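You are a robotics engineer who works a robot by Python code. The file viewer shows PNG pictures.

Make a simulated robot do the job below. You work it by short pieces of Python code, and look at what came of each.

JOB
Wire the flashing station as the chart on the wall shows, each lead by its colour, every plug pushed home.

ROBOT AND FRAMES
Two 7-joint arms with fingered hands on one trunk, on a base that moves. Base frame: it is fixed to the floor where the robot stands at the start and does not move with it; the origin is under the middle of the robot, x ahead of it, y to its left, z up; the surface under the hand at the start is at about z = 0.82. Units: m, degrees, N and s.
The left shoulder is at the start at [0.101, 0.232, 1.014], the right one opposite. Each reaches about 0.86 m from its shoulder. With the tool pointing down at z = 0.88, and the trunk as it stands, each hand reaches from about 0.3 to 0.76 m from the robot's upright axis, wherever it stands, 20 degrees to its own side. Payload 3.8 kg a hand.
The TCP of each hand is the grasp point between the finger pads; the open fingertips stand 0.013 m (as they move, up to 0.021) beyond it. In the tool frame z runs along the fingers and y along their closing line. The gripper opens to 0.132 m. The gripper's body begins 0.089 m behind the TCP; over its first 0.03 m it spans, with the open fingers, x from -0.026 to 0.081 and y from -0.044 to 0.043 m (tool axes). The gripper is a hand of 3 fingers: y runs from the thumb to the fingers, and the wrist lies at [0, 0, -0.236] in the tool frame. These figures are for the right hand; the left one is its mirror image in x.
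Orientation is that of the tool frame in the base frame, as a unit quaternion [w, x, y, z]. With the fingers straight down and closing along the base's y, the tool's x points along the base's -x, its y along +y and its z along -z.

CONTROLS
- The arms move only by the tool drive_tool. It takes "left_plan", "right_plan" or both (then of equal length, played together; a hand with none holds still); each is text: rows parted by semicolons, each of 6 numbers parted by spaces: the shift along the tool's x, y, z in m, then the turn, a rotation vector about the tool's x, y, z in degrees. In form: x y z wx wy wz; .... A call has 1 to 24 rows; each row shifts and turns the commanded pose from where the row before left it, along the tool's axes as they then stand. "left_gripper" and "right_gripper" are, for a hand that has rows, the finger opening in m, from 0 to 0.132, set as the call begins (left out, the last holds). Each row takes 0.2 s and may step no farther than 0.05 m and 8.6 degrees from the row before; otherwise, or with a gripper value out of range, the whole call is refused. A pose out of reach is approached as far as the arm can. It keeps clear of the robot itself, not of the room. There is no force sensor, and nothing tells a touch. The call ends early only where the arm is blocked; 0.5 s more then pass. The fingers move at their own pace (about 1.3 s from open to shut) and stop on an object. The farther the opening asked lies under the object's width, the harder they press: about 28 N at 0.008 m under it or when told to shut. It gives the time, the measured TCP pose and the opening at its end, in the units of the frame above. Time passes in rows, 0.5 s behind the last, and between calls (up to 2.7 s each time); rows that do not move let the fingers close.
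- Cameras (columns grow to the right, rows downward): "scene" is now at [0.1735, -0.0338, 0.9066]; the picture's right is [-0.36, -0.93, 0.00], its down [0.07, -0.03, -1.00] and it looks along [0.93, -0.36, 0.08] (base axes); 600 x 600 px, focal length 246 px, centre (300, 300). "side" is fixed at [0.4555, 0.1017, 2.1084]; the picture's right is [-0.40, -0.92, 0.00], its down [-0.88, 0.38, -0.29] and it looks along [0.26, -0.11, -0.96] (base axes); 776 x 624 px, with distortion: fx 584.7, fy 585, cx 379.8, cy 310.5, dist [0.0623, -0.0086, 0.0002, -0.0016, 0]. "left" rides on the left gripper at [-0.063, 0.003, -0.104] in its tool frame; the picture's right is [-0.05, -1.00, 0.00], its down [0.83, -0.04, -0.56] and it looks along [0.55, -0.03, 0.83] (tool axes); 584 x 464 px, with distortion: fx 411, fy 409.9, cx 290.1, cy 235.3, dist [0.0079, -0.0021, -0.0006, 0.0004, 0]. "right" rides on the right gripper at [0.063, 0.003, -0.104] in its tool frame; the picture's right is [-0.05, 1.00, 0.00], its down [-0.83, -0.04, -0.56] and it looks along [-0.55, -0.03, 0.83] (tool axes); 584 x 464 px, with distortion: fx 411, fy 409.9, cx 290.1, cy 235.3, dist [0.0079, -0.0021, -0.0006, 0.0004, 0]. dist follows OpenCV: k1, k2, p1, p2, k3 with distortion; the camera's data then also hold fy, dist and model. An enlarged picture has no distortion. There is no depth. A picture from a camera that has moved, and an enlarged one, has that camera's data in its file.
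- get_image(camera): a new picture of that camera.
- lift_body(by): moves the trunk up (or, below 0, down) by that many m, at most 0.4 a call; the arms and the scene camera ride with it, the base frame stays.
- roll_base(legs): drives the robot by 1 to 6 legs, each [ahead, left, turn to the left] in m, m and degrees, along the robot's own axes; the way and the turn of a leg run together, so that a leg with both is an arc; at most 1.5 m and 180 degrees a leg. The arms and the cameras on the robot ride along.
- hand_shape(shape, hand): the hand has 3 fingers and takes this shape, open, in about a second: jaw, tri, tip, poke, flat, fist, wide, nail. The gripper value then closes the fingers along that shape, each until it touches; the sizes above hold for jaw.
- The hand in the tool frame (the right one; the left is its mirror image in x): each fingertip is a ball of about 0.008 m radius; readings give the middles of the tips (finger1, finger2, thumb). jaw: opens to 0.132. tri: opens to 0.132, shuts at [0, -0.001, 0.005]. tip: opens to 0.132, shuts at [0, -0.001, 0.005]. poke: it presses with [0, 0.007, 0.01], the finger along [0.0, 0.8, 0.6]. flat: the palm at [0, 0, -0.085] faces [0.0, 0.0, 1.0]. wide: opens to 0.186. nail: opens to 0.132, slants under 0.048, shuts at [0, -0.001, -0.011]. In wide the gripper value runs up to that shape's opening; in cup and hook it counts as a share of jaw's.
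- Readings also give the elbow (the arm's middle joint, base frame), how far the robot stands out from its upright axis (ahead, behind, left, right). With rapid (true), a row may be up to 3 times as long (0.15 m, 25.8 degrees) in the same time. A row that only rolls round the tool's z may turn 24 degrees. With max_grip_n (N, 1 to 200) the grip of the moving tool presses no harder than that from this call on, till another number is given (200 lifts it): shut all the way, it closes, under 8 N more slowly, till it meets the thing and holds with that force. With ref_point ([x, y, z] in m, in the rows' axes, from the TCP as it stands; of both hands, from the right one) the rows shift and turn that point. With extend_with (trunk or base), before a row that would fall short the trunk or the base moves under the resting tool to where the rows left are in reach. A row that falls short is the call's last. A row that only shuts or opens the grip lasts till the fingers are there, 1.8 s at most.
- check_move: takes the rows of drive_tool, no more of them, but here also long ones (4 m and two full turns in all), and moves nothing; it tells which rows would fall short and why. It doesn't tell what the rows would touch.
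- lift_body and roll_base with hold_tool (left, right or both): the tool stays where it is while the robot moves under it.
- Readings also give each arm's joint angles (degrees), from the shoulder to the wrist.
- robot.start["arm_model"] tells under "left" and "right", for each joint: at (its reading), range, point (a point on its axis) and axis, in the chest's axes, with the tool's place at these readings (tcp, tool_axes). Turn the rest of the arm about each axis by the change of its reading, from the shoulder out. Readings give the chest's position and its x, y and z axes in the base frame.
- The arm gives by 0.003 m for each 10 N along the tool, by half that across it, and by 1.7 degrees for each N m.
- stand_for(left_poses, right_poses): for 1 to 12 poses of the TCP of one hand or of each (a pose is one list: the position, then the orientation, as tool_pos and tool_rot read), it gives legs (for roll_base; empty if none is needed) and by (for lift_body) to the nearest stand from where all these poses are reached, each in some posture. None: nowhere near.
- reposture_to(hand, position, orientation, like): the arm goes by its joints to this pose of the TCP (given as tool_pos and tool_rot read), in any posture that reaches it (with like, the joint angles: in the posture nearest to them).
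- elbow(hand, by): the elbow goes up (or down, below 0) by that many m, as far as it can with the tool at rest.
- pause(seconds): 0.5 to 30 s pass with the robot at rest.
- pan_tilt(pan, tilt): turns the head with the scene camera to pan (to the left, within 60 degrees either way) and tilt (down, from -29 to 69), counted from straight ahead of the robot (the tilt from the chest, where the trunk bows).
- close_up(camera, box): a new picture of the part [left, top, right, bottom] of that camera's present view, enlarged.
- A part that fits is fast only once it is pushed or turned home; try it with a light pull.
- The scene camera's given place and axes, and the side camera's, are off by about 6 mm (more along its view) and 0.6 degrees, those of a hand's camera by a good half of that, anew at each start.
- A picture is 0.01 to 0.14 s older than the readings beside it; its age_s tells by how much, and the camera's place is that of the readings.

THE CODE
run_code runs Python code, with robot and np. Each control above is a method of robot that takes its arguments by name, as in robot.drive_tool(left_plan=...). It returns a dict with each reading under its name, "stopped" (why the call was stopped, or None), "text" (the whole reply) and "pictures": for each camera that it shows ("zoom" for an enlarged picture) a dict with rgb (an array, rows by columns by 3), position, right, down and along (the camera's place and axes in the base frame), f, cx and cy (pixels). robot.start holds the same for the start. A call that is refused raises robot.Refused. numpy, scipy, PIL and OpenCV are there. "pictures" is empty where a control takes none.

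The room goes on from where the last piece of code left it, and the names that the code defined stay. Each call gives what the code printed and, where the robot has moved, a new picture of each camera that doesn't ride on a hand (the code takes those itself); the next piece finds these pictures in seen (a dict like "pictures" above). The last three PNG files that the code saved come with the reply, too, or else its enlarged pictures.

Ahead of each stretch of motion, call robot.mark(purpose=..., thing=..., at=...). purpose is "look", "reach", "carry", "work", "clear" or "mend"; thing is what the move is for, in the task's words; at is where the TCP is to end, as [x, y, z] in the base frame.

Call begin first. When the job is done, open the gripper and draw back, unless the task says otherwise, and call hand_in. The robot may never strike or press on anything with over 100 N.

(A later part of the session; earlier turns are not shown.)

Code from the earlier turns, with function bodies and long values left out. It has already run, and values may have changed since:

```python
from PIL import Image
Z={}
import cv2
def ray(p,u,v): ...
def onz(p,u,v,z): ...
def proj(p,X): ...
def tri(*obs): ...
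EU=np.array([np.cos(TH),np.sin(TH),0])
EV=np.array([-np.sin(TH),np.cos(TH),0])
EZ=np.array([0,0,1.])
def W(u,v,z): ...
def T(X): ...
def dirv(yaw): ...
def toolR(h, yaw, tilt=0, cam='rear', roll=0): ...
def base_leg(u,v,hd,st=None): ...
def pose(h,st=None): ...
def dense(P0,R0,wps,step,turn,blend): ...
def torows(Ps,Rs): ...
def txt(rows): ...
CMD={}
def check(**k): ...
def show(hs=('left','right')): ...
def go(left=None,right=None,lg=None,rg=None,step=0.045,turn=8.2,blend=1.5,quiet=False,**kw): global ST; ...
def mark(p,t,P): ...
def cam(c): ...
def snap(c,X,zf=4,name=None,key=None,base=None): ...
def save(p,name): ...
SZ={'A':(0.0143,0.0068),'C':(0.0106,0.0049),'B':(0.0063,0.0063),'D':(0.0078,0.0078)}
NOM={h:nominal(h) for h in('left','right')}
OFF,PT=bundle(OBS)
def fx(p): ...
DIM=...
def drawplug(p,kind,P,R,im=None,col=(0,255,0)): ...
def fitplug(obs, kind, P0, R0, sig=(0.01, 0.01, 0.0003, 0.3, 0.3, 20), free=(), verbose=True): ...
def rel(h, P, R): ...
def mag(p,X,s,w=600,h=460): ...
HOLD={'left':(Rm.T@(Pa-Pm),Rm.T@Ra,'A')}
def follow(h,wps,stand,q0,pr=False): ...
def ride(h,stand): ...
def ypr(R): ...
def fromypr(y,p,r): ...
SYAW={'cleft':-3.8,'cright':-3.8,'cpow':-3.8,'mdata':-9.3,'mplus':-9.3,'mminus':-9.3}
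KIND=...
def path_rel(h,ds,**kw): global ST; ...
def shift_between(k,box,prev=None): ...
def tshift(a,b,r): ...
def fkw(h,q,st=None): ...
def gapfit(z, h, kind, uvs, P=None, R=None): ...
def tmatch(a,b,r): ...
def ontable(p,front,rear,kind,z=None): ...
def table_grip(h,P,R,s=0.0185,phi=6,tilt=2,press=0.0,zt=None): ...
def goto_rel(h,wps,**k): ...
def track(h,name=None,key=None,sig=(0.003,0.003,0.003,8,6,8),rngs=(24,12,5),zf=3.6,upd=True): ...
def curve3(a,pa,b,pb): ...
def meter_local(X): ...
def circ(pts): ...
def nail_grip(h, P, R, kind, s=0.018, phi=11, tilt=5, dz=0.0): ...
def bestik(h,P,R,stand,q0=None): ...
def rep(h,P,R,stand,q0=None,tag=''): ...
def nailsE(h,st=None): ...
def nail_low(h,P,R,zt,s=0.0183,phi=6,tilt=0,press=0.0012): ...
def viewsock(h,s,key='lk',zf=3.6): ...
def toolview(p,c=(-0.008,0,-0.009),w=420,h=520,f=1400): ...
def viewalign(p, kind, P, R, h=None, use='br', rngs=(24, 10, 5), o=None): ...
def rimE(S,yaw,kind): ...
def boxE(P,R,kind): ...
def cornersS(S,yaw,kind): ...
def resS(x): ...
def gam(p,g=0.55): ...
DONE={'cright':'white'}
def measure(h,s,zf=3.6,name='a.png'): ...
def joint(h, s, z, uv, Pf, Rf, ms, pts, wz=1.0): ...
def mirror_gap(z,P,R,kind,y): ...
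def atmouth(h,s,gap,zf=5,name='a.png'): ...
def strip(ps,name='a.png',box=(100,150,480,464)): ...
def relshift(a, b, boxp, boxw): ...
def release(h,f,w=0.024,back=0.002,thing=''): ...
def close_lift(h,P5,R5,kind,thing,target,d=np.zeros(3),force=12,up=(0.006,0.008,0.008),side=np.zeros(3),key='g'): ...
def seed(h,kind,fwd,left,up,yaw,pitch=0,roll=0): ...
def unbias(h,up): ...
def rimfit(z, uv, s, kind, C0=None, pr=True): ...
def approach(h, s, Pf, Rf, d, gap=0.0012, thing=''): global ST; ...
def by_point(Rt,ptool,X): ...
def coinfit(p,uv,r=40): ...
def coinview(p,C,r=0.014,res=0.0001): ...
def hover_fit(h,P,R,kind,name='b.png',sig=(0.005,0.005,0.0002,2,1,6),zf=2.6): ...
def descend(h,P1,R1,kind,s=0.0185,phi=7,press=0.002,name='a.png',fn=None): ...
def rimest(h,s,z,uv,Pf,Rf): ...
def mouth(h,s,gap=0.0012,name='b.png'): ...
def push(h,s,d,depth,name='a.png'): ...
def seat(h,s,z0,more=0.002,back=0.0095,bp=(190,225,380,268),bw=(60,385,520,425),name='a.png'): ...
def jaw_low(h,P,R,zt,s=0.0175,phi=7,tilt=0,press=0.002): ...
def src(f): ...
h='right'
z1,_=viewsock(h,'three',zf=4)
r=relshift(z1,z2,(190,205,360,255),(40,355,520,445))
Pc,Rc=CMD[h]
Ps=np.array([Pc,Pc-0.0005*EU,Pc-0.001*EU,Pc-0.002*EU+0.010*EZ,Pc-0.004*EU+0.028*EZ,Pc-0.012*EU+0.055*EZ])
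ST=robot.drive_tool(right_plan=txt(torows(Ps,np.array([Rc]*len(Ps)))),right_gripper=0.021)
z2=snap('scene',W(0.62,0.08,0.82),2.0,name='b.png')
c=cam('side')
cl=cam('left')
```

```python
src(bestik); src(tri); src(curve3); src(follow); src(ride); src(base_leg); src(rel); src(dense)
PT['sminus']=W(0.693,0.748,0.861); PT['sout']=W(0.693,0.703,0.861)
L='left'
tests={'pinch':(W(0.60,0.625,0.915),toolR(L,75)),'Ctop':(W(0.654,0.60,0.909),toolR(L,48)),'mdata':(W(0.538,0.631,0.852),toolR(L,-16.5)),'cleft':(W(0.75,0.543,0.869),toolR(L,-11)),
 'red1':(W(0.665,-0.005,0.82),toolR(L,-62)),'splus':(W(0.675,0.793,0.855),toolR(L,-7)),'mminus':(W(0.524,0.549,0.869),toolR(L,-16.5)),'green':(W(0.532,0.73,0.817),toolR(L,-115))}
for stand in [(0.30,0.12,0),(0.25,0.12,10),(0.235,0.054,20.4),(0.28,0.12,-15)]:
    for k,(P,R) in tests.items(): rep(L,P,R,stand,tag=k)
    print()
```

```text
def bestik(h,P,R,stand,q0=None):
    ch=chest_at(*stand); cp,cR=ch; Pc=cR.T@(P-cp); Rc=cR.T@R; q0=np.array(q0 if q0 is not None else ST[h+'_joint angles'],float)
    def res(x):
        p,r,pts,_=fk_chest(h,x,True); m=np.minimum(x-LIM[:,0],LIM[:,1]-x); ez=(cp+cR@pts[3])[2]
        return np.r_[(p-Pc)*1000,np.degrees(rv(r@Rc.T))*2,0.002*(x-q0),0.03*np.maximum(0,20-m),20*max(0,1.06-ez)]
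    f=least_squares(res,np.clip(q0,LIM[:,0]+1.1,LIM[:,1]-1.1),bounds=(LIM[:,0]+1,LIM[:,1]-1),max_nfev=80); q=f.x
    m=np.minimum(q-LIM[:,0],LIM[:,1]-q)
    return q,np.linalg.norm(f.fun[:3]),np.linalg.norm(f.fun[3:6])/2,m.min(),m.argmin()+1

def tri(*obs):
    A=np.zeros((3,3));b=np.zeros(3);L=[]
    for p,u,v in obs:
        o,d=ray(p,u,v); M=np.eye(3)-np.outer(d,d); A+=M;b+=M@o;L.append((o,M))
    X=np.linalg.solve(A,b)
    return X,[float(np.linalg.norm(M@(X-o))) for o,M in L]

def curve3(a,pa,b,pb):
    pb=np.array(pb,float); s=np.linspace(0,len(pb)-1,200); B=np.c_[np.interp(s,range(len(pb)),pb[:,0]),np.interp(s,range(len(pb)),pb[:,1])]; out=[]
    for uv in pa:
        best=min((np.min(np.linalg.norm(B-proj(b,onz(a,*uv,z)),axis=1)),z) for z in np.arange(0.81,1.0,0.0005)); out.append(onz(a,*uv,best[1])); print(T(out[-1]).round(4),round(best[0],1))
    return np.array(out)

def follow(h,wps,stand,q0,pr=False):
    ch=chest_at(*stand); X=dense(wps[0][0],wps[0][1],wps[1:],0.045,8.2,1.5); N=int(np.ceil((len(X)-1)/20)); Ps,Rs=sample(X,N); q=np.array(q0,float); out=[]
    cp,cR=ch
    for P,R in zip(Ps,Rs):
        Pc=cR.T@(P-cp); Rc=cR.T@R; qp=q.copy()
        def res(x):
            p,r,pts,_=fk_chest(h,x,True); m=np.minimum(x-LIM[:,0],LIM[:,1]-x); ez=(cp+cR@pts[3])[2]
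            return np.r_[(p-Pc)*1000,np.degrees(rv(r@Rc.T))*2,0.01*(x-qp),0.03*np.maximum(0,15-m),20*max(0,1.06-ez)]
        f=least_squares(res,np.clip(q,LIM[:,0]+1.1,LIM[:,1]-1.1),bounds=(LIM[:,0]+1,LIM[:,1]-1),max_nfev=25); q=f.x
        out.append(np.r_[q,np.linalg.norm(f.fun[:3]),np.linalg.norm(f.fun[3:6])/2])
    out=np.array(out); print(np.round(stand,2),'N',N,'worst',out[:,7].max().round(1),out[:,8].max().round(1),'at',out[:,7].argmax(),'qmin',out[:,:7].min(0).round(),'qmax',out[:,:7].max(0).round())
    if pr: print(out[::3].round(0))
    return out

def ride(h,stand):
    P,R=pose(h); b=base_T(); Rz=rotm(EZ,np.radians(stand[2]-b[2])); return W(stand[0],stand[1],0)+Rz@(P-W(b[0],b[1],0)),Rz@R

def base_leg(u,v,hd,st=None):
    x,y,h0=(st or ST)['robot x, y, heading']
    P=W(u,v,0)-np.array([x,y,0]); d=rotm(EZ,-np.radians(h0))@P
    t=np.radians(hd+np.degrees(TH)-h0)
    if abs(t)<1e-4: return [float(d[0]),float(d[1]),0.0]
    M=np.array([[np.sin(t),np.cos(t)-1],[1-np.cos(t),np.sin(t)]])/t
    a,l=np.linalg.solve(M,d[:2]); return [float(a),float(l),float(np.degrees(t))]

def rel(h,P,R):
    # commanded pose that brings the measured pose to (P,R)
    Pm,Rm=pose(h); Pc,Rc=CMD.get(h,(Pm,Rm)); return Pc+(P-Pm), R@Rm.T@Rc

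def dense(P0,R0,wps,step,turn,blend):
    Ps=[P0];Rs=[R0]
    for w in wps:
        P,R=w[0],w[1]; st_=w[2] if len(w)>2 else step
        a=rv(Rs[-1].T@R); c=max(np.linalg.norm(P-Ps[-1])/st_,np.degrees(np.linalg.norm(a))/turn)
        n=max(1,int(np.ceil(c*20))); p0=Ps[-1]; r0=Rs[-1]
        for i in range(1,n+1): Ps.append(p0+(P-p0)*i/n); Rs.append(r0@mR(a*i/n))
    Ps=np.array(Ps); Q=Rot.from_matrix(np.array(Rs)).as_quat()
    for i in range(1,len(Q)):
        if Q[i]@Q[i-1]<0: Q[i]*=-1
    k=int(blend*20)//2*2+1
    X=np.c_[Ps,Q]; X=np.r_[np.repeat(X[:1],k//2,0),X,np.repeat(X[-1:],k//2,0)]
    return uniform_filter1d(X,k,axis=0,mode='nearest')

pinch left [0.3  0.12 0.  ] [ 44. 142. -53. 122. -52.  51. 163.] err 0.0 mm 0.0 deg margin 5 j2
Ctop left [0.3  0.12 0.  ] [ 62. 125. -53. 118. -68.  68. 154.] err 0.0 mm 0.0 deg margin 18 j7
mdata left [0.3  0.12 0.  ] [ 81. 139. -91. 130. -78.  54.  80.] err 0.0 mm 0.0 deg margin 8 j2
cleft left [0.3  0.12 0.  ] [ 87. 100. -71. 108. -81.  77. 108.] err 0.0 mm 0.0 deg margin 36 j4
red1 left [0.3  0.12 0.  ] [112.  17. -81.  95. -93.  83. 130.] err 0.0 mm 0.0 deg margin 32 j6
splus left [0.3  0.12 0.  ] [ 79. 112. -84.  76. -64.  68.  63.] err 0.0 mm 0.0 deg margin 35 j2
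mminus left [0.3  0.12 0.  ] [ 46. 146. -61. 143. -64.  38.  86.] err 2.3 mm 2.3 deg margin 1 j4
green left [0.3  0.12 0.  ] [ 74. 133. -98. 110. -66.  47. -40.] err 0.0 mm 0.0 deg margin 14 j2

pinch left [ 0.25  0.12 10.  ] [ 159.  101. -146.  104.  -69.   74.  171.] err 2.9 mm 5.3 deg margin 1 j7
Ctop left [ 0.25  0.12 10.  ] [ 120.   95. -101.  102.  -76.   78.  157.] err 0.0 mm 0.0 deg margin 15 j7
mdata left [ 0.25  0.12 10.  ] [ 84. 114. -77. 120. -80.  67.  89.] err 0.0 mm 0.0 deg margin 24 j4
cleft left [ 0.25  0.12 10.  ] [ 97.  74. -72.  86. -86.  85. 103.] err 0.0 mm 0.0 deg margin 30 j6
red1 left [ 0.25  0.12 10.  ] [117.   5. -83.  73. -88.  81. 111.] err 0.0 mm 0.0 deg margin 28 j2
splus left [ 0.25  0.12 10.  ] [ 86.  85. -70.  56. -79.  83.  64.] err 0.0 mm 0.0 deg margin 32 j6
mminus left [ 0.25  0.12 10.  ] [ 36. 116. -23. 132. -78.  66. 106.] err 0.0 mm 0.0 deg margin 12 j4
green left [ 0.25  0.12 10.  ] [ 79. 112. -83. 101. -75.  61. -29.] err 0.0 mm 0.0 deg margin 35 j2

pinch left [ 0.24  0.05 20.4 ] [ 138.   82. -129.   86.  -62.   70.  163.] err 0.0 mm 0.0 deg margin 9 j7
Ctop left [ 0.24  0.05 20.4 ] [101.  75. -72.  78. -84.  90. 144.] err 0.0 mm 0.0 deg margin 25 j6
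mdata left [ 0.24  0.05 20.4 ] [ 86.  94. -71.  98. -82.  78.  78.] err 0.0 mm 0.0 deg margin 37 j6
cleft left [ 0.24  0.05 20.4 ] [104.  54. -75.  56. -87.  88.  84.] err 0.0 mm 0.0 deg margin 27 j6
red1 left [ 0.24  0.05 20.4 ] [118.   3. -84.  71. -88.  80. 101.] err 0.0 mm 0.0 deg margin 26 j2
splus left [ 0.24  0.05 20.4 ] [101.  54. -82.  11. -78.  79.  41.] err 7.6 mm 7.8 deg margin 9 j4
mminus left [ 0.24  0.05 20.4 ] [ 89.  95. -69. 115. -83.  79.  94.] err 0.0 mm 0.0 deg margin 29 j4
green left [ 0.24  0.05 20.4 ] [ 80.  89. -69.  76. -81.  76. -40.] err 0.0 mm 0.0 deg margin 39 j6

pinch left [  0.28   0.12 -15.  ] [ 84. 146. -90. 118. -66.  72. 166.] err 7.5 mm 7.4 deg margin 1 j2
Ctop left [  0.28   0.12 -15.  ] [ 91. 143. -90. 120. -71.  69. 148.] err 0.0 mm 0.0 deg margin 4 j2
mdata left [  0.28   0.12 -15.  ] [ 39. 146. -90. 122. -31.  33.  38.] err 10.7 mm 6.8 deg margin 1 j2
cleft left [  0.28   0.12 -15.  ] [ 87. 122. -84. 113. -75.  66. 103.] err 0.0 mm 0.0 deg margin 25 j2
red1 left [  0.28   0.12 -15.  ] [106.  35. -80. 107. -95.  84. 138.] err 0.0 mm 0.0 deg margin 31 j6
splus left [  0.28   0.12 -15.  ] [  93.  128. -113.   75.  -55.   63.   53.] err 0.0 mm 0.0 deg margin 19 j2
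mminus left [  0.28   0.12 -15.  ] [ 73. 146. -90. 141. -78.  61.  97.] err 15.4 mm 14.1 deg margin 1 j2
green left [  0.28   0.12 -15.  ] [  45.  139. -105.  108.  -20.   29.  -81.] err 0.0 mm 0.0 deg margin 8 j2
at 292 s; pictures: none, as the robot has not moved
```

```python
a=Z['q16']; b=Z['q17']
print([ (k,np.round(a[k],3)) for k in ('position','cx','cy','f')])
pa=[(78,108),(100,112),(130,122),(165,136),(200,149),(240,175),(290,195),(340,211),(372,222),(420,241),(470,259),(490,275)]
pb=[(417,120),(418,135),(424,160),(432,185),(440,205),(446,230),(449,255),(447,268)]
Cs=curve3(a,pa,b,pb)
zz=snap('side',W(0.615,0.66,0.90),6,name='a.png',key='g2')
```

```text
[('position', array([0.456, 0.102, 2.108])), ('cx', np.float64(1095.4)), ('cy', np.float64(-224.2)), ('f', np.float64(3536.5))]
[0.6019 0.6375 0.914 ] 28.4
[0.6004 0.6293 0.9155] 22.5
[0.5967 0.618  0.918 ] 19.3
[0.5916 0.6048 0.921 ] 17.9
[0.5869 0.5918 0.9235] 15.3
[0.5777 0.5766 0.927 ] 25.6
[0.5706 0.5582 0.931 ] 23.7
[0.565  0.5402 0.9345] 16.3
[0.5612 0.5287 0.937 ] 12.3
[0.5546 0.5115 0.9405] 9.4
[0.5484 0.4938 0.9445] 3.3
[0.543  0.4865 0.946 ] 14.1
at 292 s; pictures: a.png
```

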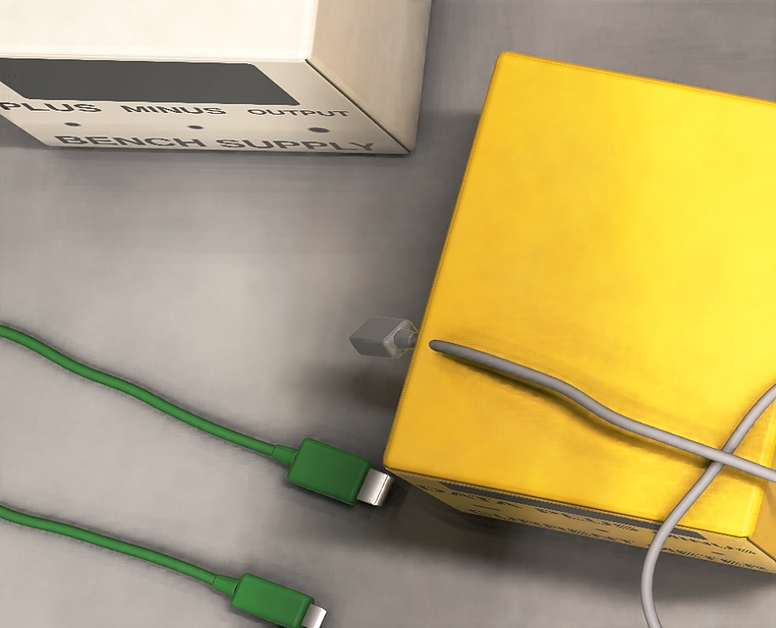

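```python
L='left'
Pk=W(0.70,-0.24,1.05); Rk=toolR('right',5)
Ph=W(0.592,0.603,0.972); Rh=toolR(L,68)
mark('reach','grey lead, cable by the small plug',W(0.594,0.61,0.915))
ST=robot.pan_tilt(pan=22,tilt=0)
ST=robot.hand_shape(shape='nail',hand='left'); CMD.pop(L,None)
P0,R0=pose('right')
wl=[(Ph+0.05*EZ-0.05*EU,Rh),(Ph,Rh,0.025)]; wr=[(P0+0.06*EZ-0.03*EU-0.02*EV,R0),(Pk,Rk)]
check(left=wl,right=wr)
```

```text
N 10 every row is in reach
left fingertips at the last pose, as now bent (base frame): [[0.831, 0.239, 0.966], [0.848, 0.255, 0.966], [0.74, 0.353, 0.967]]
right fingertips at the last pose, as now bent (base frame): [[0.529, -0.489, 1.045], [0.551, -0.497, 1.045], [0.527, -0.53, 1.045]]
at 295 s; pictures: scene, side
```

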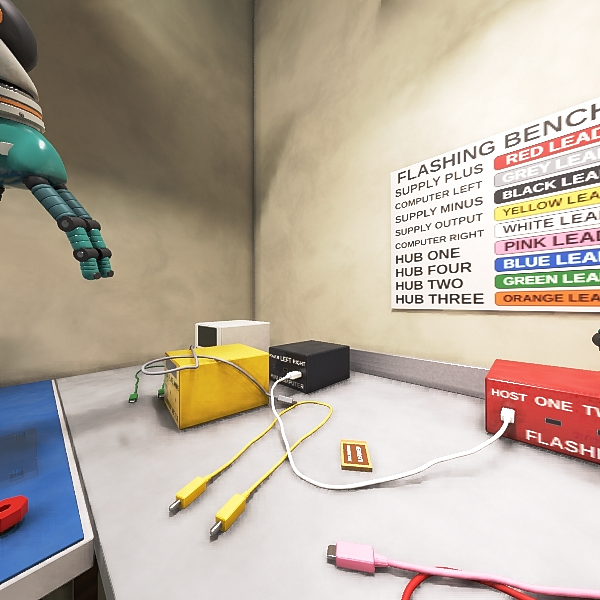

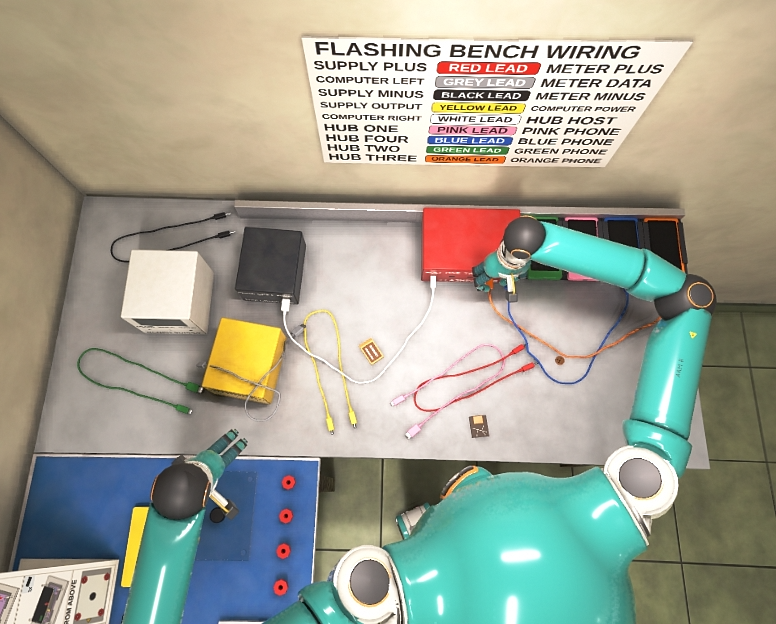

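```python
go(left=wl,right=wr,lg=0.020)
cl=cam('left'); Z['h1raw']=cl; save(cl,'a.png')
z=fx(snap('left',W(0.60,0.63,0.912),2.2,name='b.png',key='h1',base=cl))
zs=fx(snap('scene',W(0.59,0.58,0.915),6,name='c.png',key='h1s'))
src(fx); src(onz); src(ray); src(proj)
print(NOM)
```

```text
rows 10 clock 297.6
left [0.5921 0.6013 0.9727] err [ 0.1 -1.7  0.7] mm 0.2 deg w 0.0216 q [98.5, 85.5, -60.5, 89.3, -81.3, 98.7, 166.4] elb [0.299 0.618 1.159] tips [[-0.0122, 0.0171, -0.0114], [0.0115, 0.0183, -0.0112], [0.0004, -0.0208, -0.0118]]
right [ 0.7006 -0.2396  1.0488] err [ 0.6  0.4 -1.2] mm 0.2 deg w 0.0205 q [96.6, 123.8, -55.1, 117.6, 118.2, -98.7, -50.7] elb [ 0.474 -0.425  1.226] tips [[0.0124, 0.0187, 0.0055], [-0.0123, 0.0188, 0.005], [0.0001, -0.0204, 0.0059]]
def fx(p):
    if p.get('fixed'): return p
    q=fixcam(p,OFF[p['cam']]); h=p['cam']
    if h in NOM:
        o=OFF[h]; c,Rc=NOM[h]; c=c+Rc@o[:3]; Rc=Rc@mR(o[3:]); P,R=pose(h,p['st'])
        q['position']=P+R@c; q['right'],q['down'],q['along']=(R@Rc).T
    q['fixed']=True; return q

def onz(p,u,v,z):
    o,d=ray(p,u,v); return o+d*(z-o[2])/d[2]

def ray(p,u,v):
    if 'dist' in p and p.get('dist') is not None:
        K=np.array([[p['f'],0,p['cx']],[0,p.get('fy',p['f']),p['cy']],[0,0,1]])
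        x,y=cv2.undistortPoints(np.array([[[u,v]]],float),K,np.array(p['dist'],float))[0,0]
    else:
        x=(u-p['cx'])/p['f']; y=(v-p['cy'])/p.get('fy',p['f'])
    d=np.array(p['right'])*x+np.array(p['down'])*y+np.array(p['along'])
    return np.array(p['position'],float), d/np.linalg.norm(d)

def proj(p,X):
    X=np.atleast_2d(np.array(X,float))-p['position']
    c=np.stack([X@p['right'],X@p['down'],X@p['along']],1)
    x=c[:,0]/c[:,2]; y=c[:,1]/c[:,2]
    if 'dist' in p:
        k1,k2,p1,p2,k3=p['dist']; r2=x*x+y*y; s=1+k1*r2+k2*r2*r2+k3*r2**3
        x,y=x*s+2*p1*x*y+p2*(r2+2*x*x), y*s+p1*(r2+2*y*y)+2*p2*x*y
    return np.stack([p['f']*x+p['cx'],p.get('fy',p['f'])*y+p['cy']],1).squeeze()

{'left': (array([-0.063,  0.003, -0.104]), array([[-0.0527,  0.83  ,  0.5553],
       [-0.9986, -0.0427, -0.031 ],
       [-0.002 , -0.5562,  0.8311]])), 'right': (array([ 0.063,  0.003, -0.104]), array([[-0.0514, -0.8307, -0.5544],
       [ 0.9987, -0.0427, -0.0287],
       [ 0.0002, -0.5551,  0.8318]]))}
at 298 s; pictures: scene, side, a.png, b.png, c.png
```

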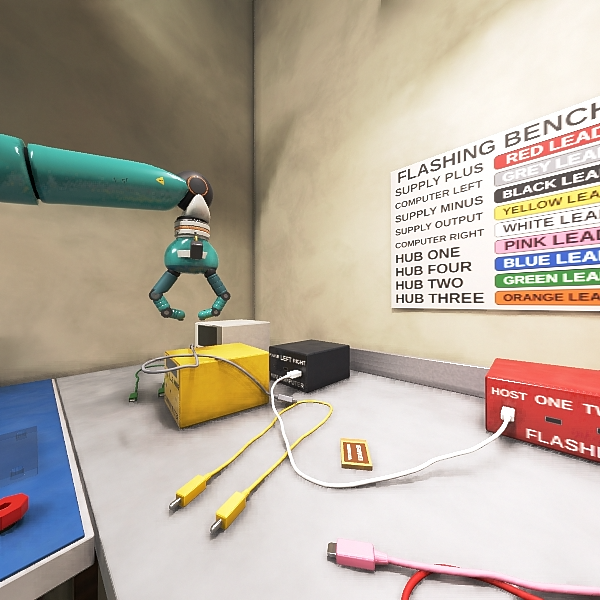

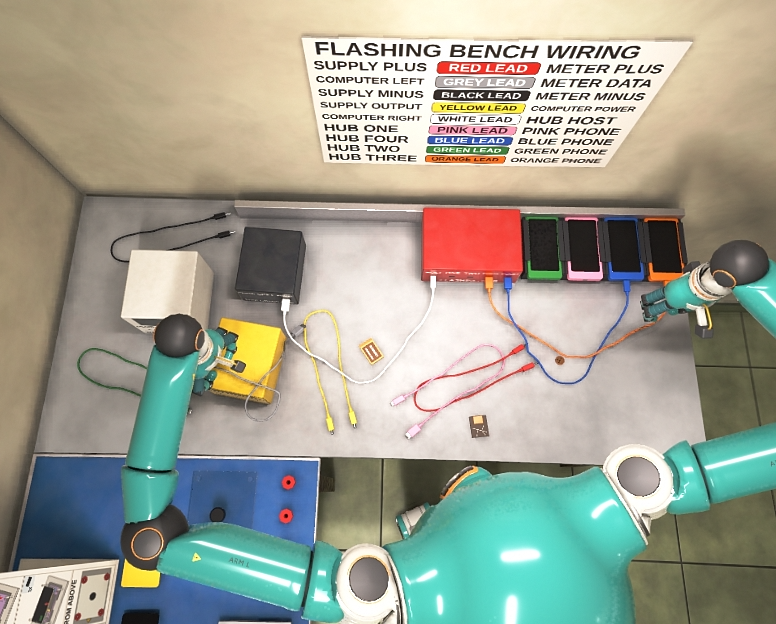

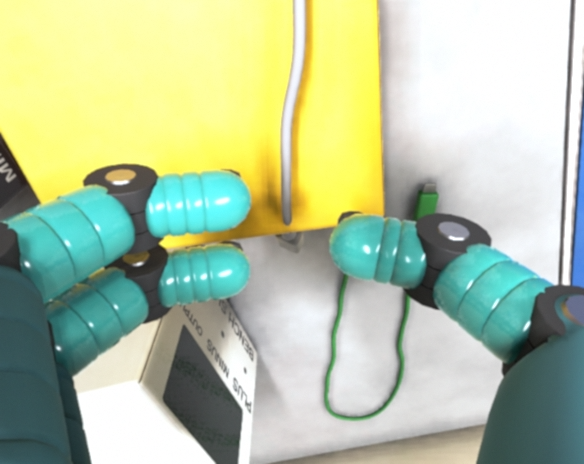

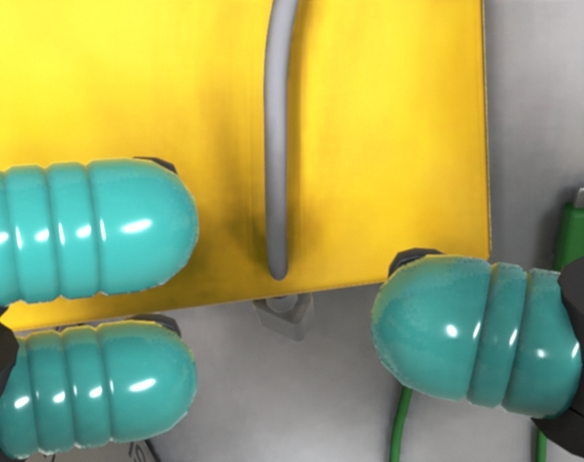

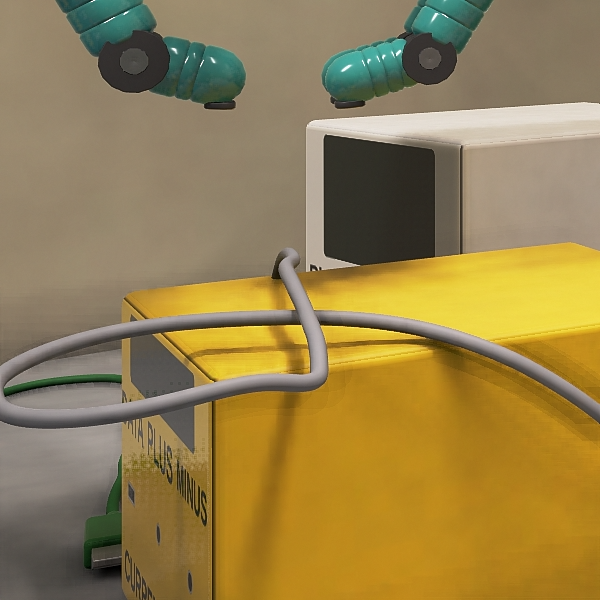

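```python
z=Z['h1']; zs=Z['h1s']
for uv in [(278,275),(277,220),(276,160),(276,100),(279,50),(285,5)]:
    print(uv,[T(onz(z,*uv,zz)).round(4) for zz in (0.914,0.923)])
for uv in [(490,255),(278,296),(10,331)]: print('edge',T(onz(z,*uv,0.912)).round(4))
# height of the arch from the scene ray
o,dv=ray(zs,288,256)
for vv in (0.59,0.60,0.61,0.62):
    t=(vv-T(o)[1])/T(dv)[1]; print(T(o+t*dv).round(4))
o,dv=ray(zs,276,277); t=(0.642-T(o)[1])/T(dv)[1]; print('edge',T(o+t*dv).round(4))
print(OFF)
```

```text
(278, 275) [array([0.6059, 0.6382, 0.914 ]), array([0.604 , 0.6329, 0.923 ])]
(277, 220) [array([0.6017, 0.6256, 0.914 ]), array([0.6001, 0.621 , 0.923 ])]
(276, 160) [array([0.5975, 0.6129, 0.914 ]), array([0.5961, 0.609 , 0.923 ])]
(276, 100) [array([0.5935, 0.6013, 0.914 ]), array([0.5923, 0.598 , 0.923 ])]
(279, 50) [array([0.5898, 0.5925, 0.914 ]), array([0.5888, 0.5897, 0.923 ])]
(285, 5) [array([0.5862, 0.5851, 0.914 ]), array([0.5853, 0.5828, 0.923 ])]
edge [0.5622 0.6491 0.912 ]
edge [0.6081 0.6445 0.912 ]
edge [0.6681 0.6339 0.912 ]
[0.5909 0.59   0.9264]
[0.5954 0.6    0.9246]
[0.5998 0.61   0.9227]
[0.6043 0.62   0.9209]
edge [0.6101 0.642  0.9105]
{'scene': array([ 0.0003, -0.0033, -0.0029,  0.007 , -0.0034,  0.0039]), 'side': array([ 0.0021,  0.0001, -0.0001,  0.0016, -0.0003,  0.0021]), 'right': array([ 0.0029, -0.001 , -0.0048,  0.0012, -0.0022, -0.0002]), 'left': array([-0.    , -0.001 , -0.0009, -0.0047,  0.0046, -0.0005])}
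at 298 s; pictures: none, as the robot has not moved
```

```python
Pg=W(0.5972,0.6105,0.9105); Rg=toolR(L,68)
mark('reach','grey lead, cable by the small plug',Pg)
goto_rel(L,[(Pg+0.010*EZ,Rg,0.025),(Pg,Rg,0.008)],blend=0.5)
z=fx(snap('left',(290,250),2.2,name='a.png',key='h2'))
zs=fx(snap('scene',W(0.597,0.61,0.92),6,name='b.png',key='h2s'))
```

```text
rows 4 clock 298.9
left [0.5967 0.612  0.9146] err [-0.4 -0.2  4.8] mm 0.3 deg w 0.0216 q [92.0, 84.6, -62.0, 89.4, -84.0, 91.1, 165.1] elb [0.296 0.62  1.139] tips [[-0.0117, 0.0178, -0.0117], [0.0115, 0.0183, -0.0112], [0.0002, -0.0188, -0.0124]]
at 299 s; pictures: scene, side, a.png, b.png
```

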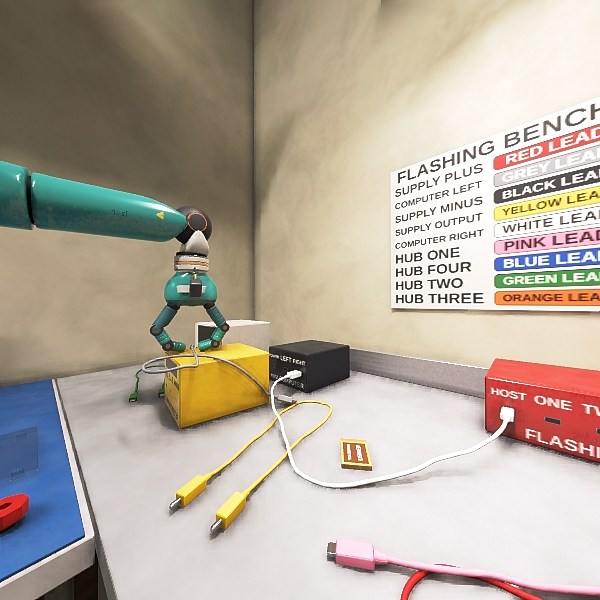

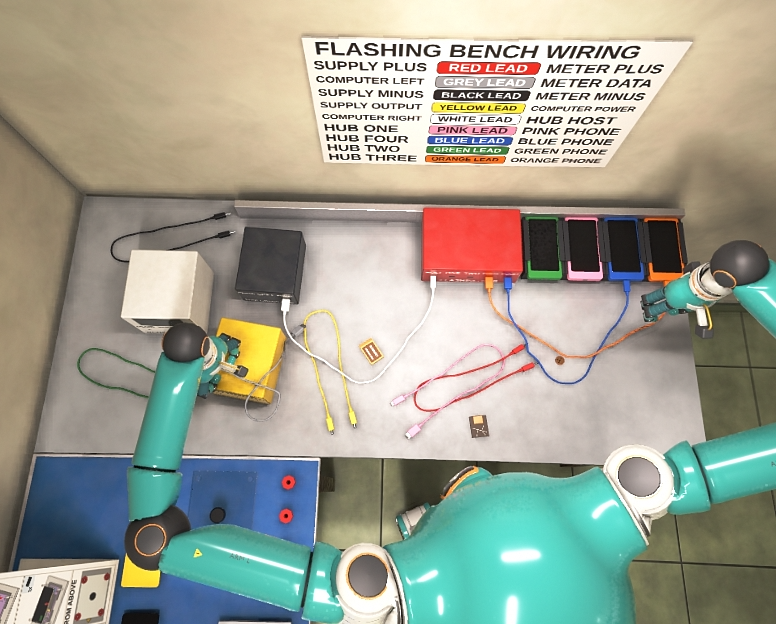

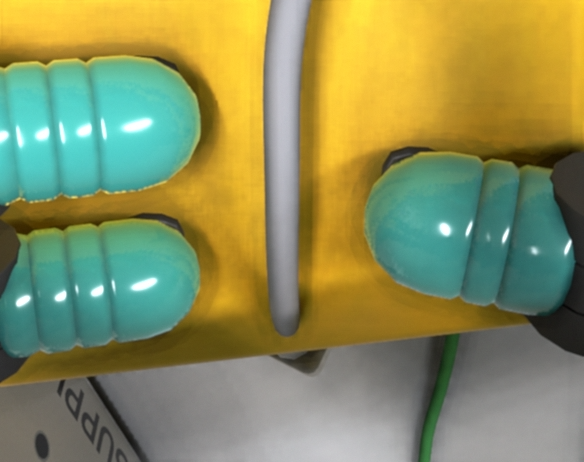

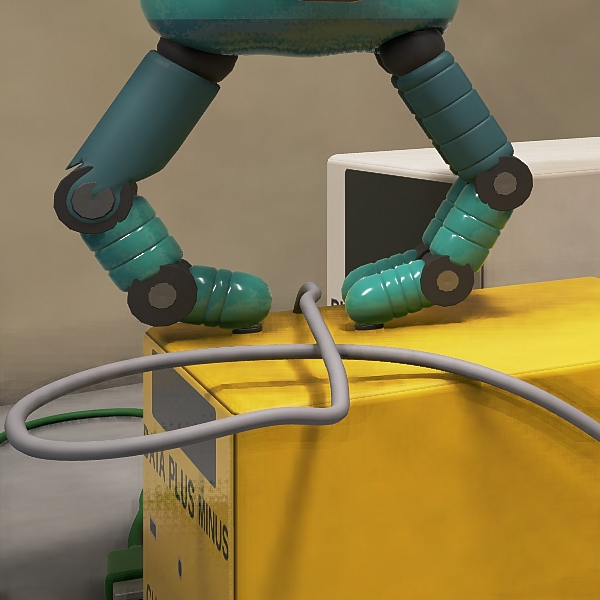

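```python
path_rel(L,[0.006*EZ,np.zeros(3),np.zeros(3)],left_gripper=0.0,max_grip_n=12); show((L,))
z=fx(snap('left',(290,250),2.2,name='a.png',key='h3'))
zs=fx(snap('scene',W(0.597,0.61,0.92),6,name='b.png',key='h3s'))
```

```text
left [0.5966 0.6123 0.9163] err [-0.5  0.1  0.5] mm 0.3 deg w 0.0 q [92.4, 84.6, -61.9, 89.3, -83.8, 91.7, 165.1] elb [0.297 0.618 1.139] tips [[-0.0119, 0.0074, -0.0105], [0.012, 0.0072, -0.0099], [0.0003, -0.0108, -0.0113]]
at 300 s; pictures: scene, side, a.png, b.png
```

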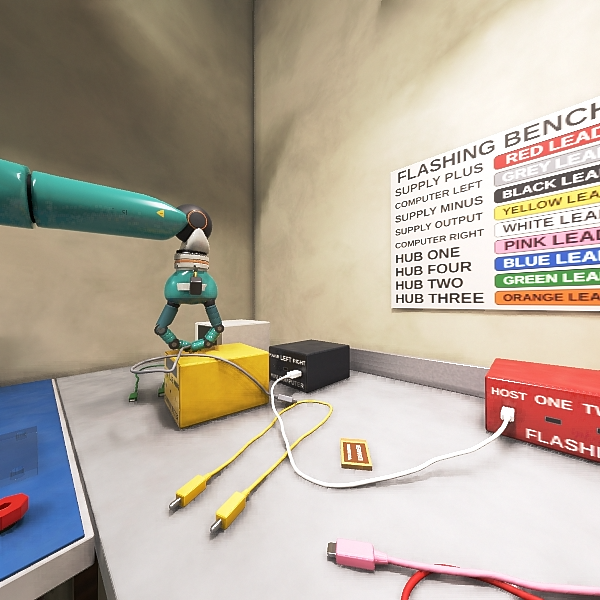

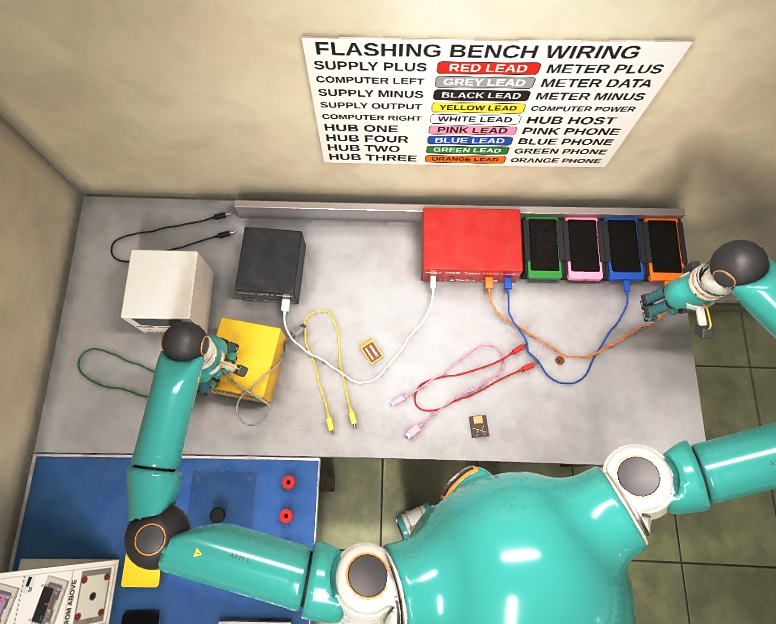

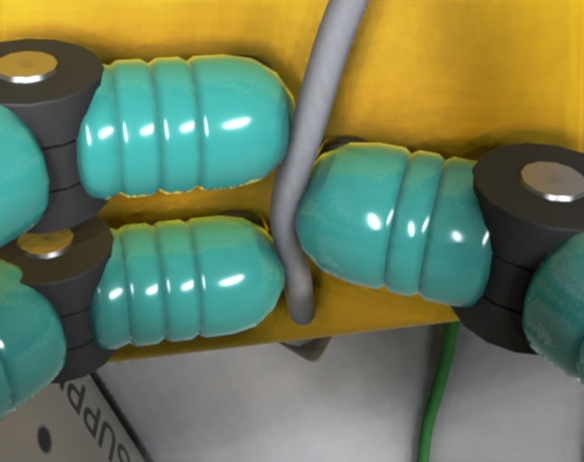

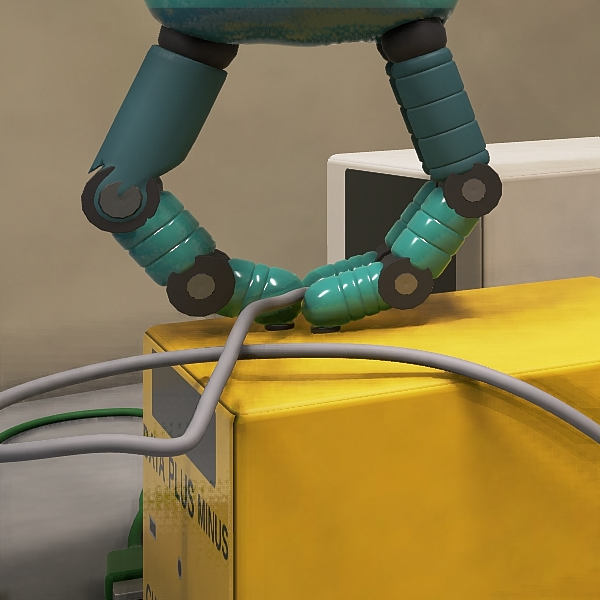

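```python
mark('carry','grey lead, small plug',W(0.63,0.58,0.92))
f=dirv(78)
path_rel(L,[0.010*f+0.004*EZ,0.010*f+0.008*EZ,0.004*f+0.012*EZ,0.014*EZ,0.014*EZ]); show((L,))
z=fx(snap('left',(290,270),1.8,name='a.png',key='h4'))
zs=fx(snap('scene',W(0.60,0.63,0.94),6,name='b.png',key='h4s'))
```

```text
left [0.6004 0.6369 0.9674] err [-1.7  1.2 -0.4] mm 0.3 deg w 0.0 q [97.7, 83.9, -60.1, 81.5, -83.3, 99.1, 159.8] elb [0.304 0.615 1.154] tips [[-0.0124, 0.0038, -0.0095], [0.012, 0.0034, -0.0111], [-0.0003, -0.0082, -0.0124]]
at 302 s; pictures: scene, side, a.png, b.png
```

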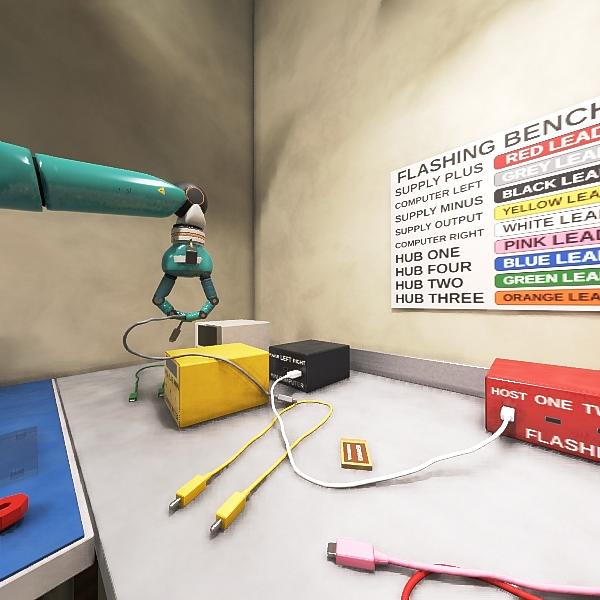

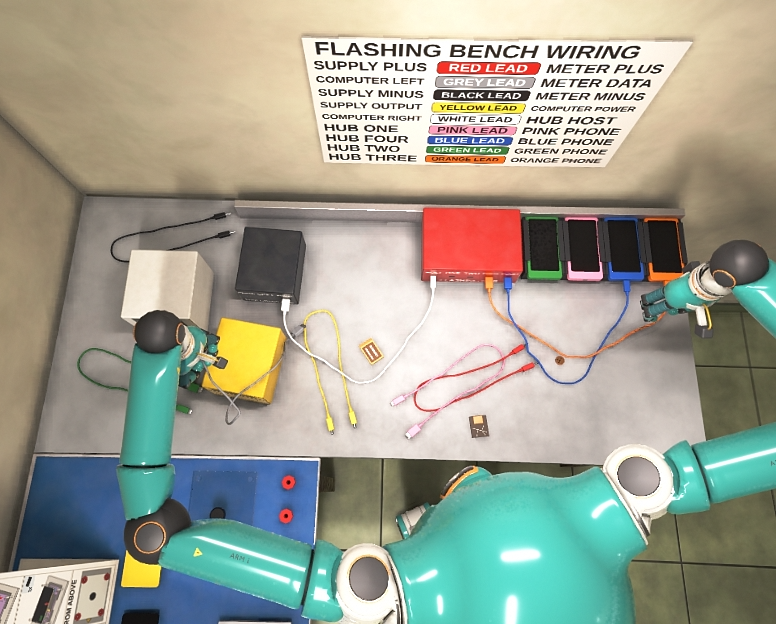

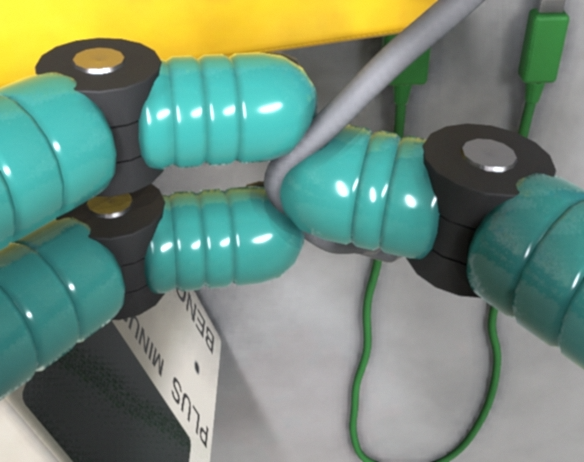

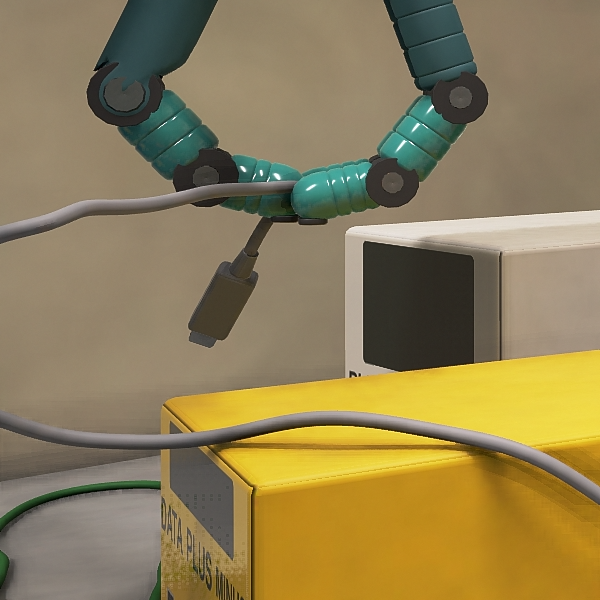

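```python
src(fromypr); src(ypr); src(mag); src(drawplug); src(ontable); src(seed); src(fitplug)
zs=Z['h4s']; zl=Z['h4']
best=[]
for yw in (80,100,120,140):
    for pt in (40,55,70):
        R=fromypr(yw,pt,0)
        o,dv=ray(zs,209,332); 
        t=(0.665-T(o)[1])/T(dv)[1]; P=o+t*dv
        print(yw,pt,T(P).round(3),proj(zs,P-0.026*R[:,0]).round(),proj(zl,P).round(),proj(zl,P-0.026*R[:,0]).round())
im=cv2.resize(zs['rgb'][200:370,140:310],None,fx=4,fy=4,interpolation=cv2.INTER_CUBIC); Image.fromarray(im).save('a.png')
z=fx(snap('left',(330,300),5,name='b.png'))
```

```text
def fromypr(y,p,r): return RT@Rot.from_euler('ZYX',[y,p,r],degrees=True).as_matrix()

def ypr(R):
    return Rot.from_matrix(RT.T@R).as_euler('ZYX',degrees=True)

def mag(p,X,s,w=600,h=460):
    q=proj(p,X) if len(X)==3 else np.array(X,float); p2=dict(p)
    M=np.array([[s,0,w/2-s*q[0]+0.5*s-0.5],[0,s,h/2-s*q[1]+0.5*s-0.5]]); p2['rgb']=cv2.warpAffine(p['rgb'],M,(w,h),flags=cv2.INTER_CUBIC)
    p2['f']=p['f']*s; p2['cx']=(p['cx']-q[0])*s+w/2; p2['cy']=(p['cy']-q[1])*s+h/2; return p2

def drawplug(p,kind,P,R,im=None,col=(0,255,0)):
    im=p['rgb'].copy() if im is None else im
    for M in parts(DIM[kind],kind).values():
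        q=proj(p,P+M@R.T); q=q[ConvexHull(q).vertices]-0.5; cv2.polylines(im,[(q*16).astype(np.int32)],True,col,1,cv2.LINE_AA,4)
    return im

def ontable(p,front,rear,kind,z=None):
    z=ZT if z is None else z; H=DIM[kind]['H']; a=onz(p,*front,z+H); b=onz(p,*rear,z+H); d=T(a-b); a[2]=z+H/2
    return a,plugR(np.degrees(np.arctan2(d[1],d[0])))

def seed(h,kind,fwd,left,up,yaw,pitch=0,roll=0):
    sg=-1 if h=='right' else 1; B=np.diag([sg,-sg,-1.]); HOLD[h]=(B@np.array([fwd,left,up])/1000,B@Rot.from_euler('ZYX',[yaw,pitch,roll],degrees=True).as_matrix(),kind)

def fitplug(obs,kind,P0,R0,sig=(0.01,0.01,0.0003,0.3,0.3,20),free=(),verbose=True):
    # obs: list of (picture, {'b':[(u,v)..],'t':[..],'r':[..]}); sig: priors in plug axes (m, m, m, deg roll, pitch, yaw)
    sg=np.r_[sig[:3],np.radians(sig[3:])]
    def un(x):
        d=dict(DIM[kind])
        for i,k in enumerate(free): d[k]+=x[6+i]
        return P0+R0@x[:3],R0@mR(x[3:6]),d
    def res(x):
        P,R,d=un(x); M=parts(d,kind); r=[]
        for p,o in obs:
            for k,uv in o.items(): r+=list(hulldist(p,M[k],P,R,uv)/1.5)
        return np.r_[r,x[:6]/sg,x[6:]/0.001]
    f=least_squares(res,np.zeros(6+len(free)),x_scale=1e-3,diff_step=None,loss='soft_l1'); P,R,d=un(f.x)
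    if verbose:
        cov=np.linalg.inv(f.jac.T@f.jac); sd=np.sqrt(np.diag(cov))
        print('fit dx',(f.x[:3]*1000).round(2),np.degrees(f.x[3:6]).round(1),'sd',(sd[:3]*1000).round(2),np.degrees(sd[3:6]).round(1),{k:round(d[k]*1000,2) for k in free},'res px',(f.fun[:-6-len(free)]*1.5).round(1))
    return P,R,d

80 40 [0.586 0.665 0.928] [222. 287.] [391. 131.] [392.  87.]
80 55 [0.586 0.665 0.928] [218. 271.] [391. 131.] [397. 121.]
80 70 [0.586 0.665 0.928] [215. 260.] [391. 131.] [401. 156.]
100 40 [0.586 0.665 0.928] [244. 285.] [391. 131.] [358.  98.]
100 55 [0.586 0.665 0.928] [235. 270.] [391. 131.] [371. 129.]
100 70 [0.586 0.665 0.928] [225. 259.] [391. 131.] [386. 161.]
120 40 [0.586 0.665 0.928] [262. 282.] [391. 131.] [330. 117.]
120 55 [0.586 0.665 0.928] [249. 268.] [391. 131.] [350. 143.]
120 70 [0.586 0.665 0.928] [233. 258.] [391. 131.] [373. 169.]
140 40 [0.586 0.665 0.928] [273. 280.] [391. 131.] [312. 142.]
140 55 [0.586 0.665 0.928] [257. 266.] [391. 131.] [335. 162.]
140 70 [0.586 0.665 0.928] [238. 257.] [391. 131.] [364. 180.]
at 302 s; pictures: a.png, b.png
```

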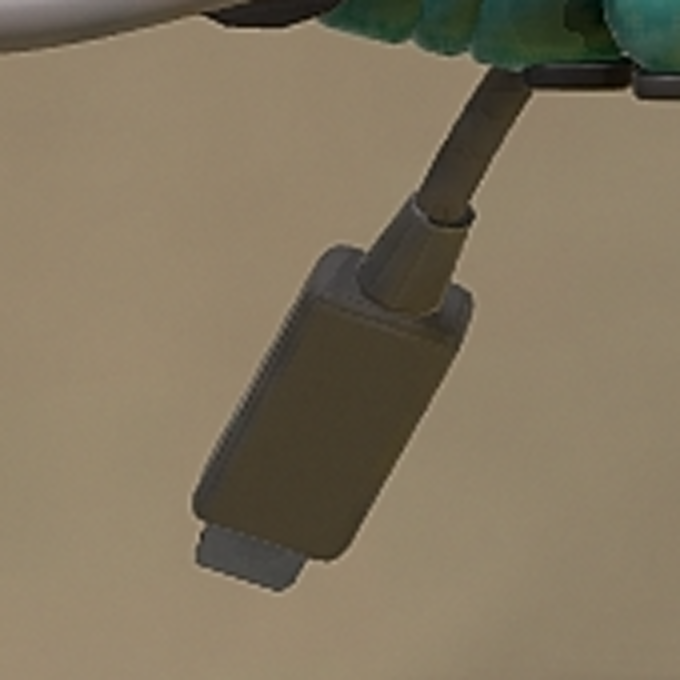

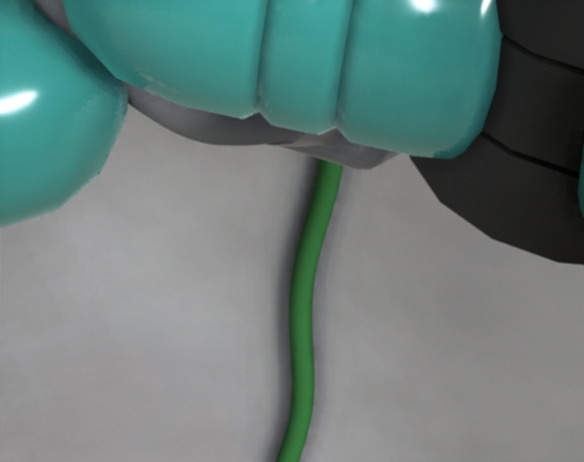

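```python
R15=toolR(L,15); P0,R0=pose(L)
w=[(P0+0.012*EZ+0.008*EU-0.012*EV,toolR(L,55),0.02),(W(0.633,0.583,0.975),R15,0.025),(W(0.624,0.572,0.950),R15,0.012),(W(0.618,0.565,0.932),R15,0.01)]
goto_rel(L,w,blend=0.8)
z=fx(snap('left',(290,280),1.5,name='a.png',key='h5'))
zs=fx(snap('scene',W(0.61,0.58,0.93),5,name='b.png',key='h5s'))
```

```text
rows 12 clock 305.2
left [0.6187 0.5637 0.9311] err [-1.  -0.1 -1.3] mm 0.2 deg w 0.0 q [94.1, 79.3, -59.5, 92.0, -85.2, 95.3, 120.1] elb [0.324 0.61  1.137] tips [[-0.0124, 0.0038, -0.0095], [0.012, 0.0034, -0.0111], [-0.0003, -0.0082, -0.0124]]
at 305 s; pictures: scene, side, a.png, b.png
```

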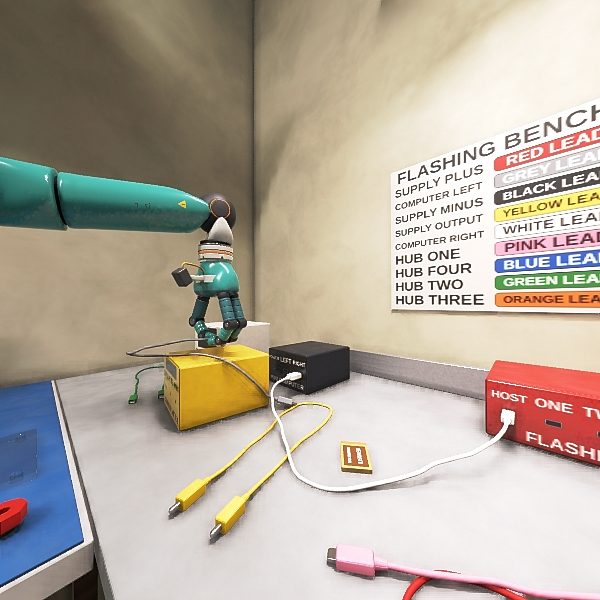

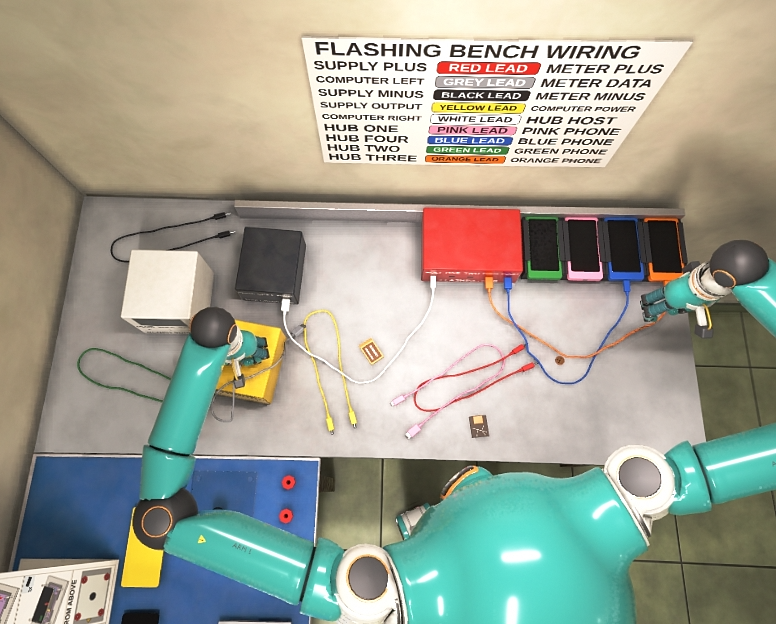

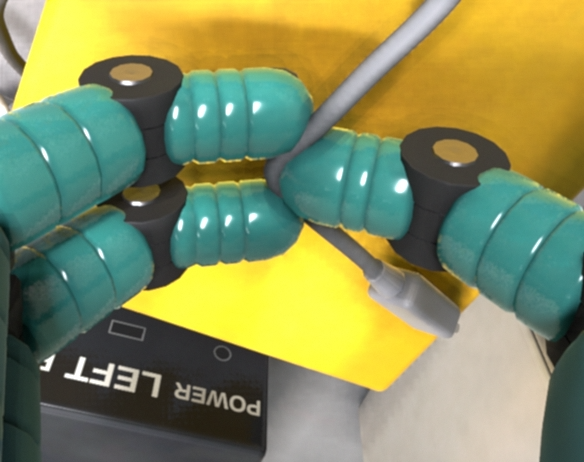

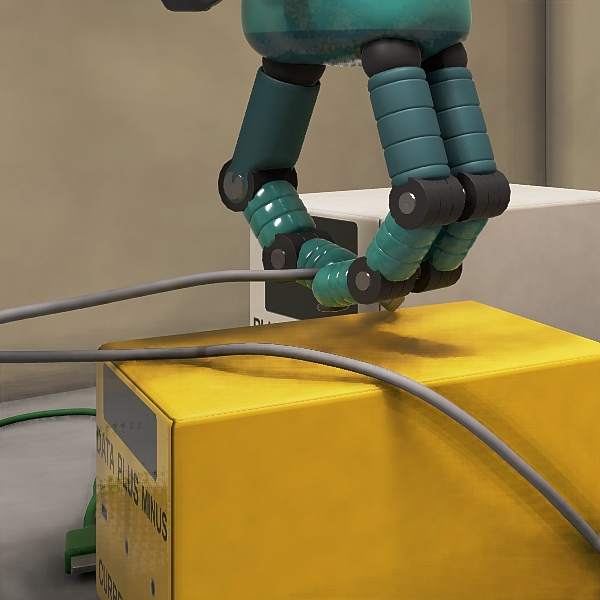

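```python
z=fx(snap('left',(362,280),5,name='a.png',key='h6'))
ZM=0.9175
for uv in [(370,270),(440,325)]:
    print(T(onz(Z['h5'],*uv,ZM+0.008)).round(4))
for uv in [(385,390),(475,295),(45,0),(10,110)]: print('edge',T(onz(Z['h5'],*uv,ZM)).round(4))
```

```text
[0.6527 0.5945 0.9255]
[0.6656 0.6197 0.9255]
edge [0.7055 0.6218 0.9175]
edge [0.6595 0.6291 0.9175]
edge [0.6114 0.5095 0.9175]
edge [0.6391 0.5045 0.9175]
at 305 s; pictures: a.png
```

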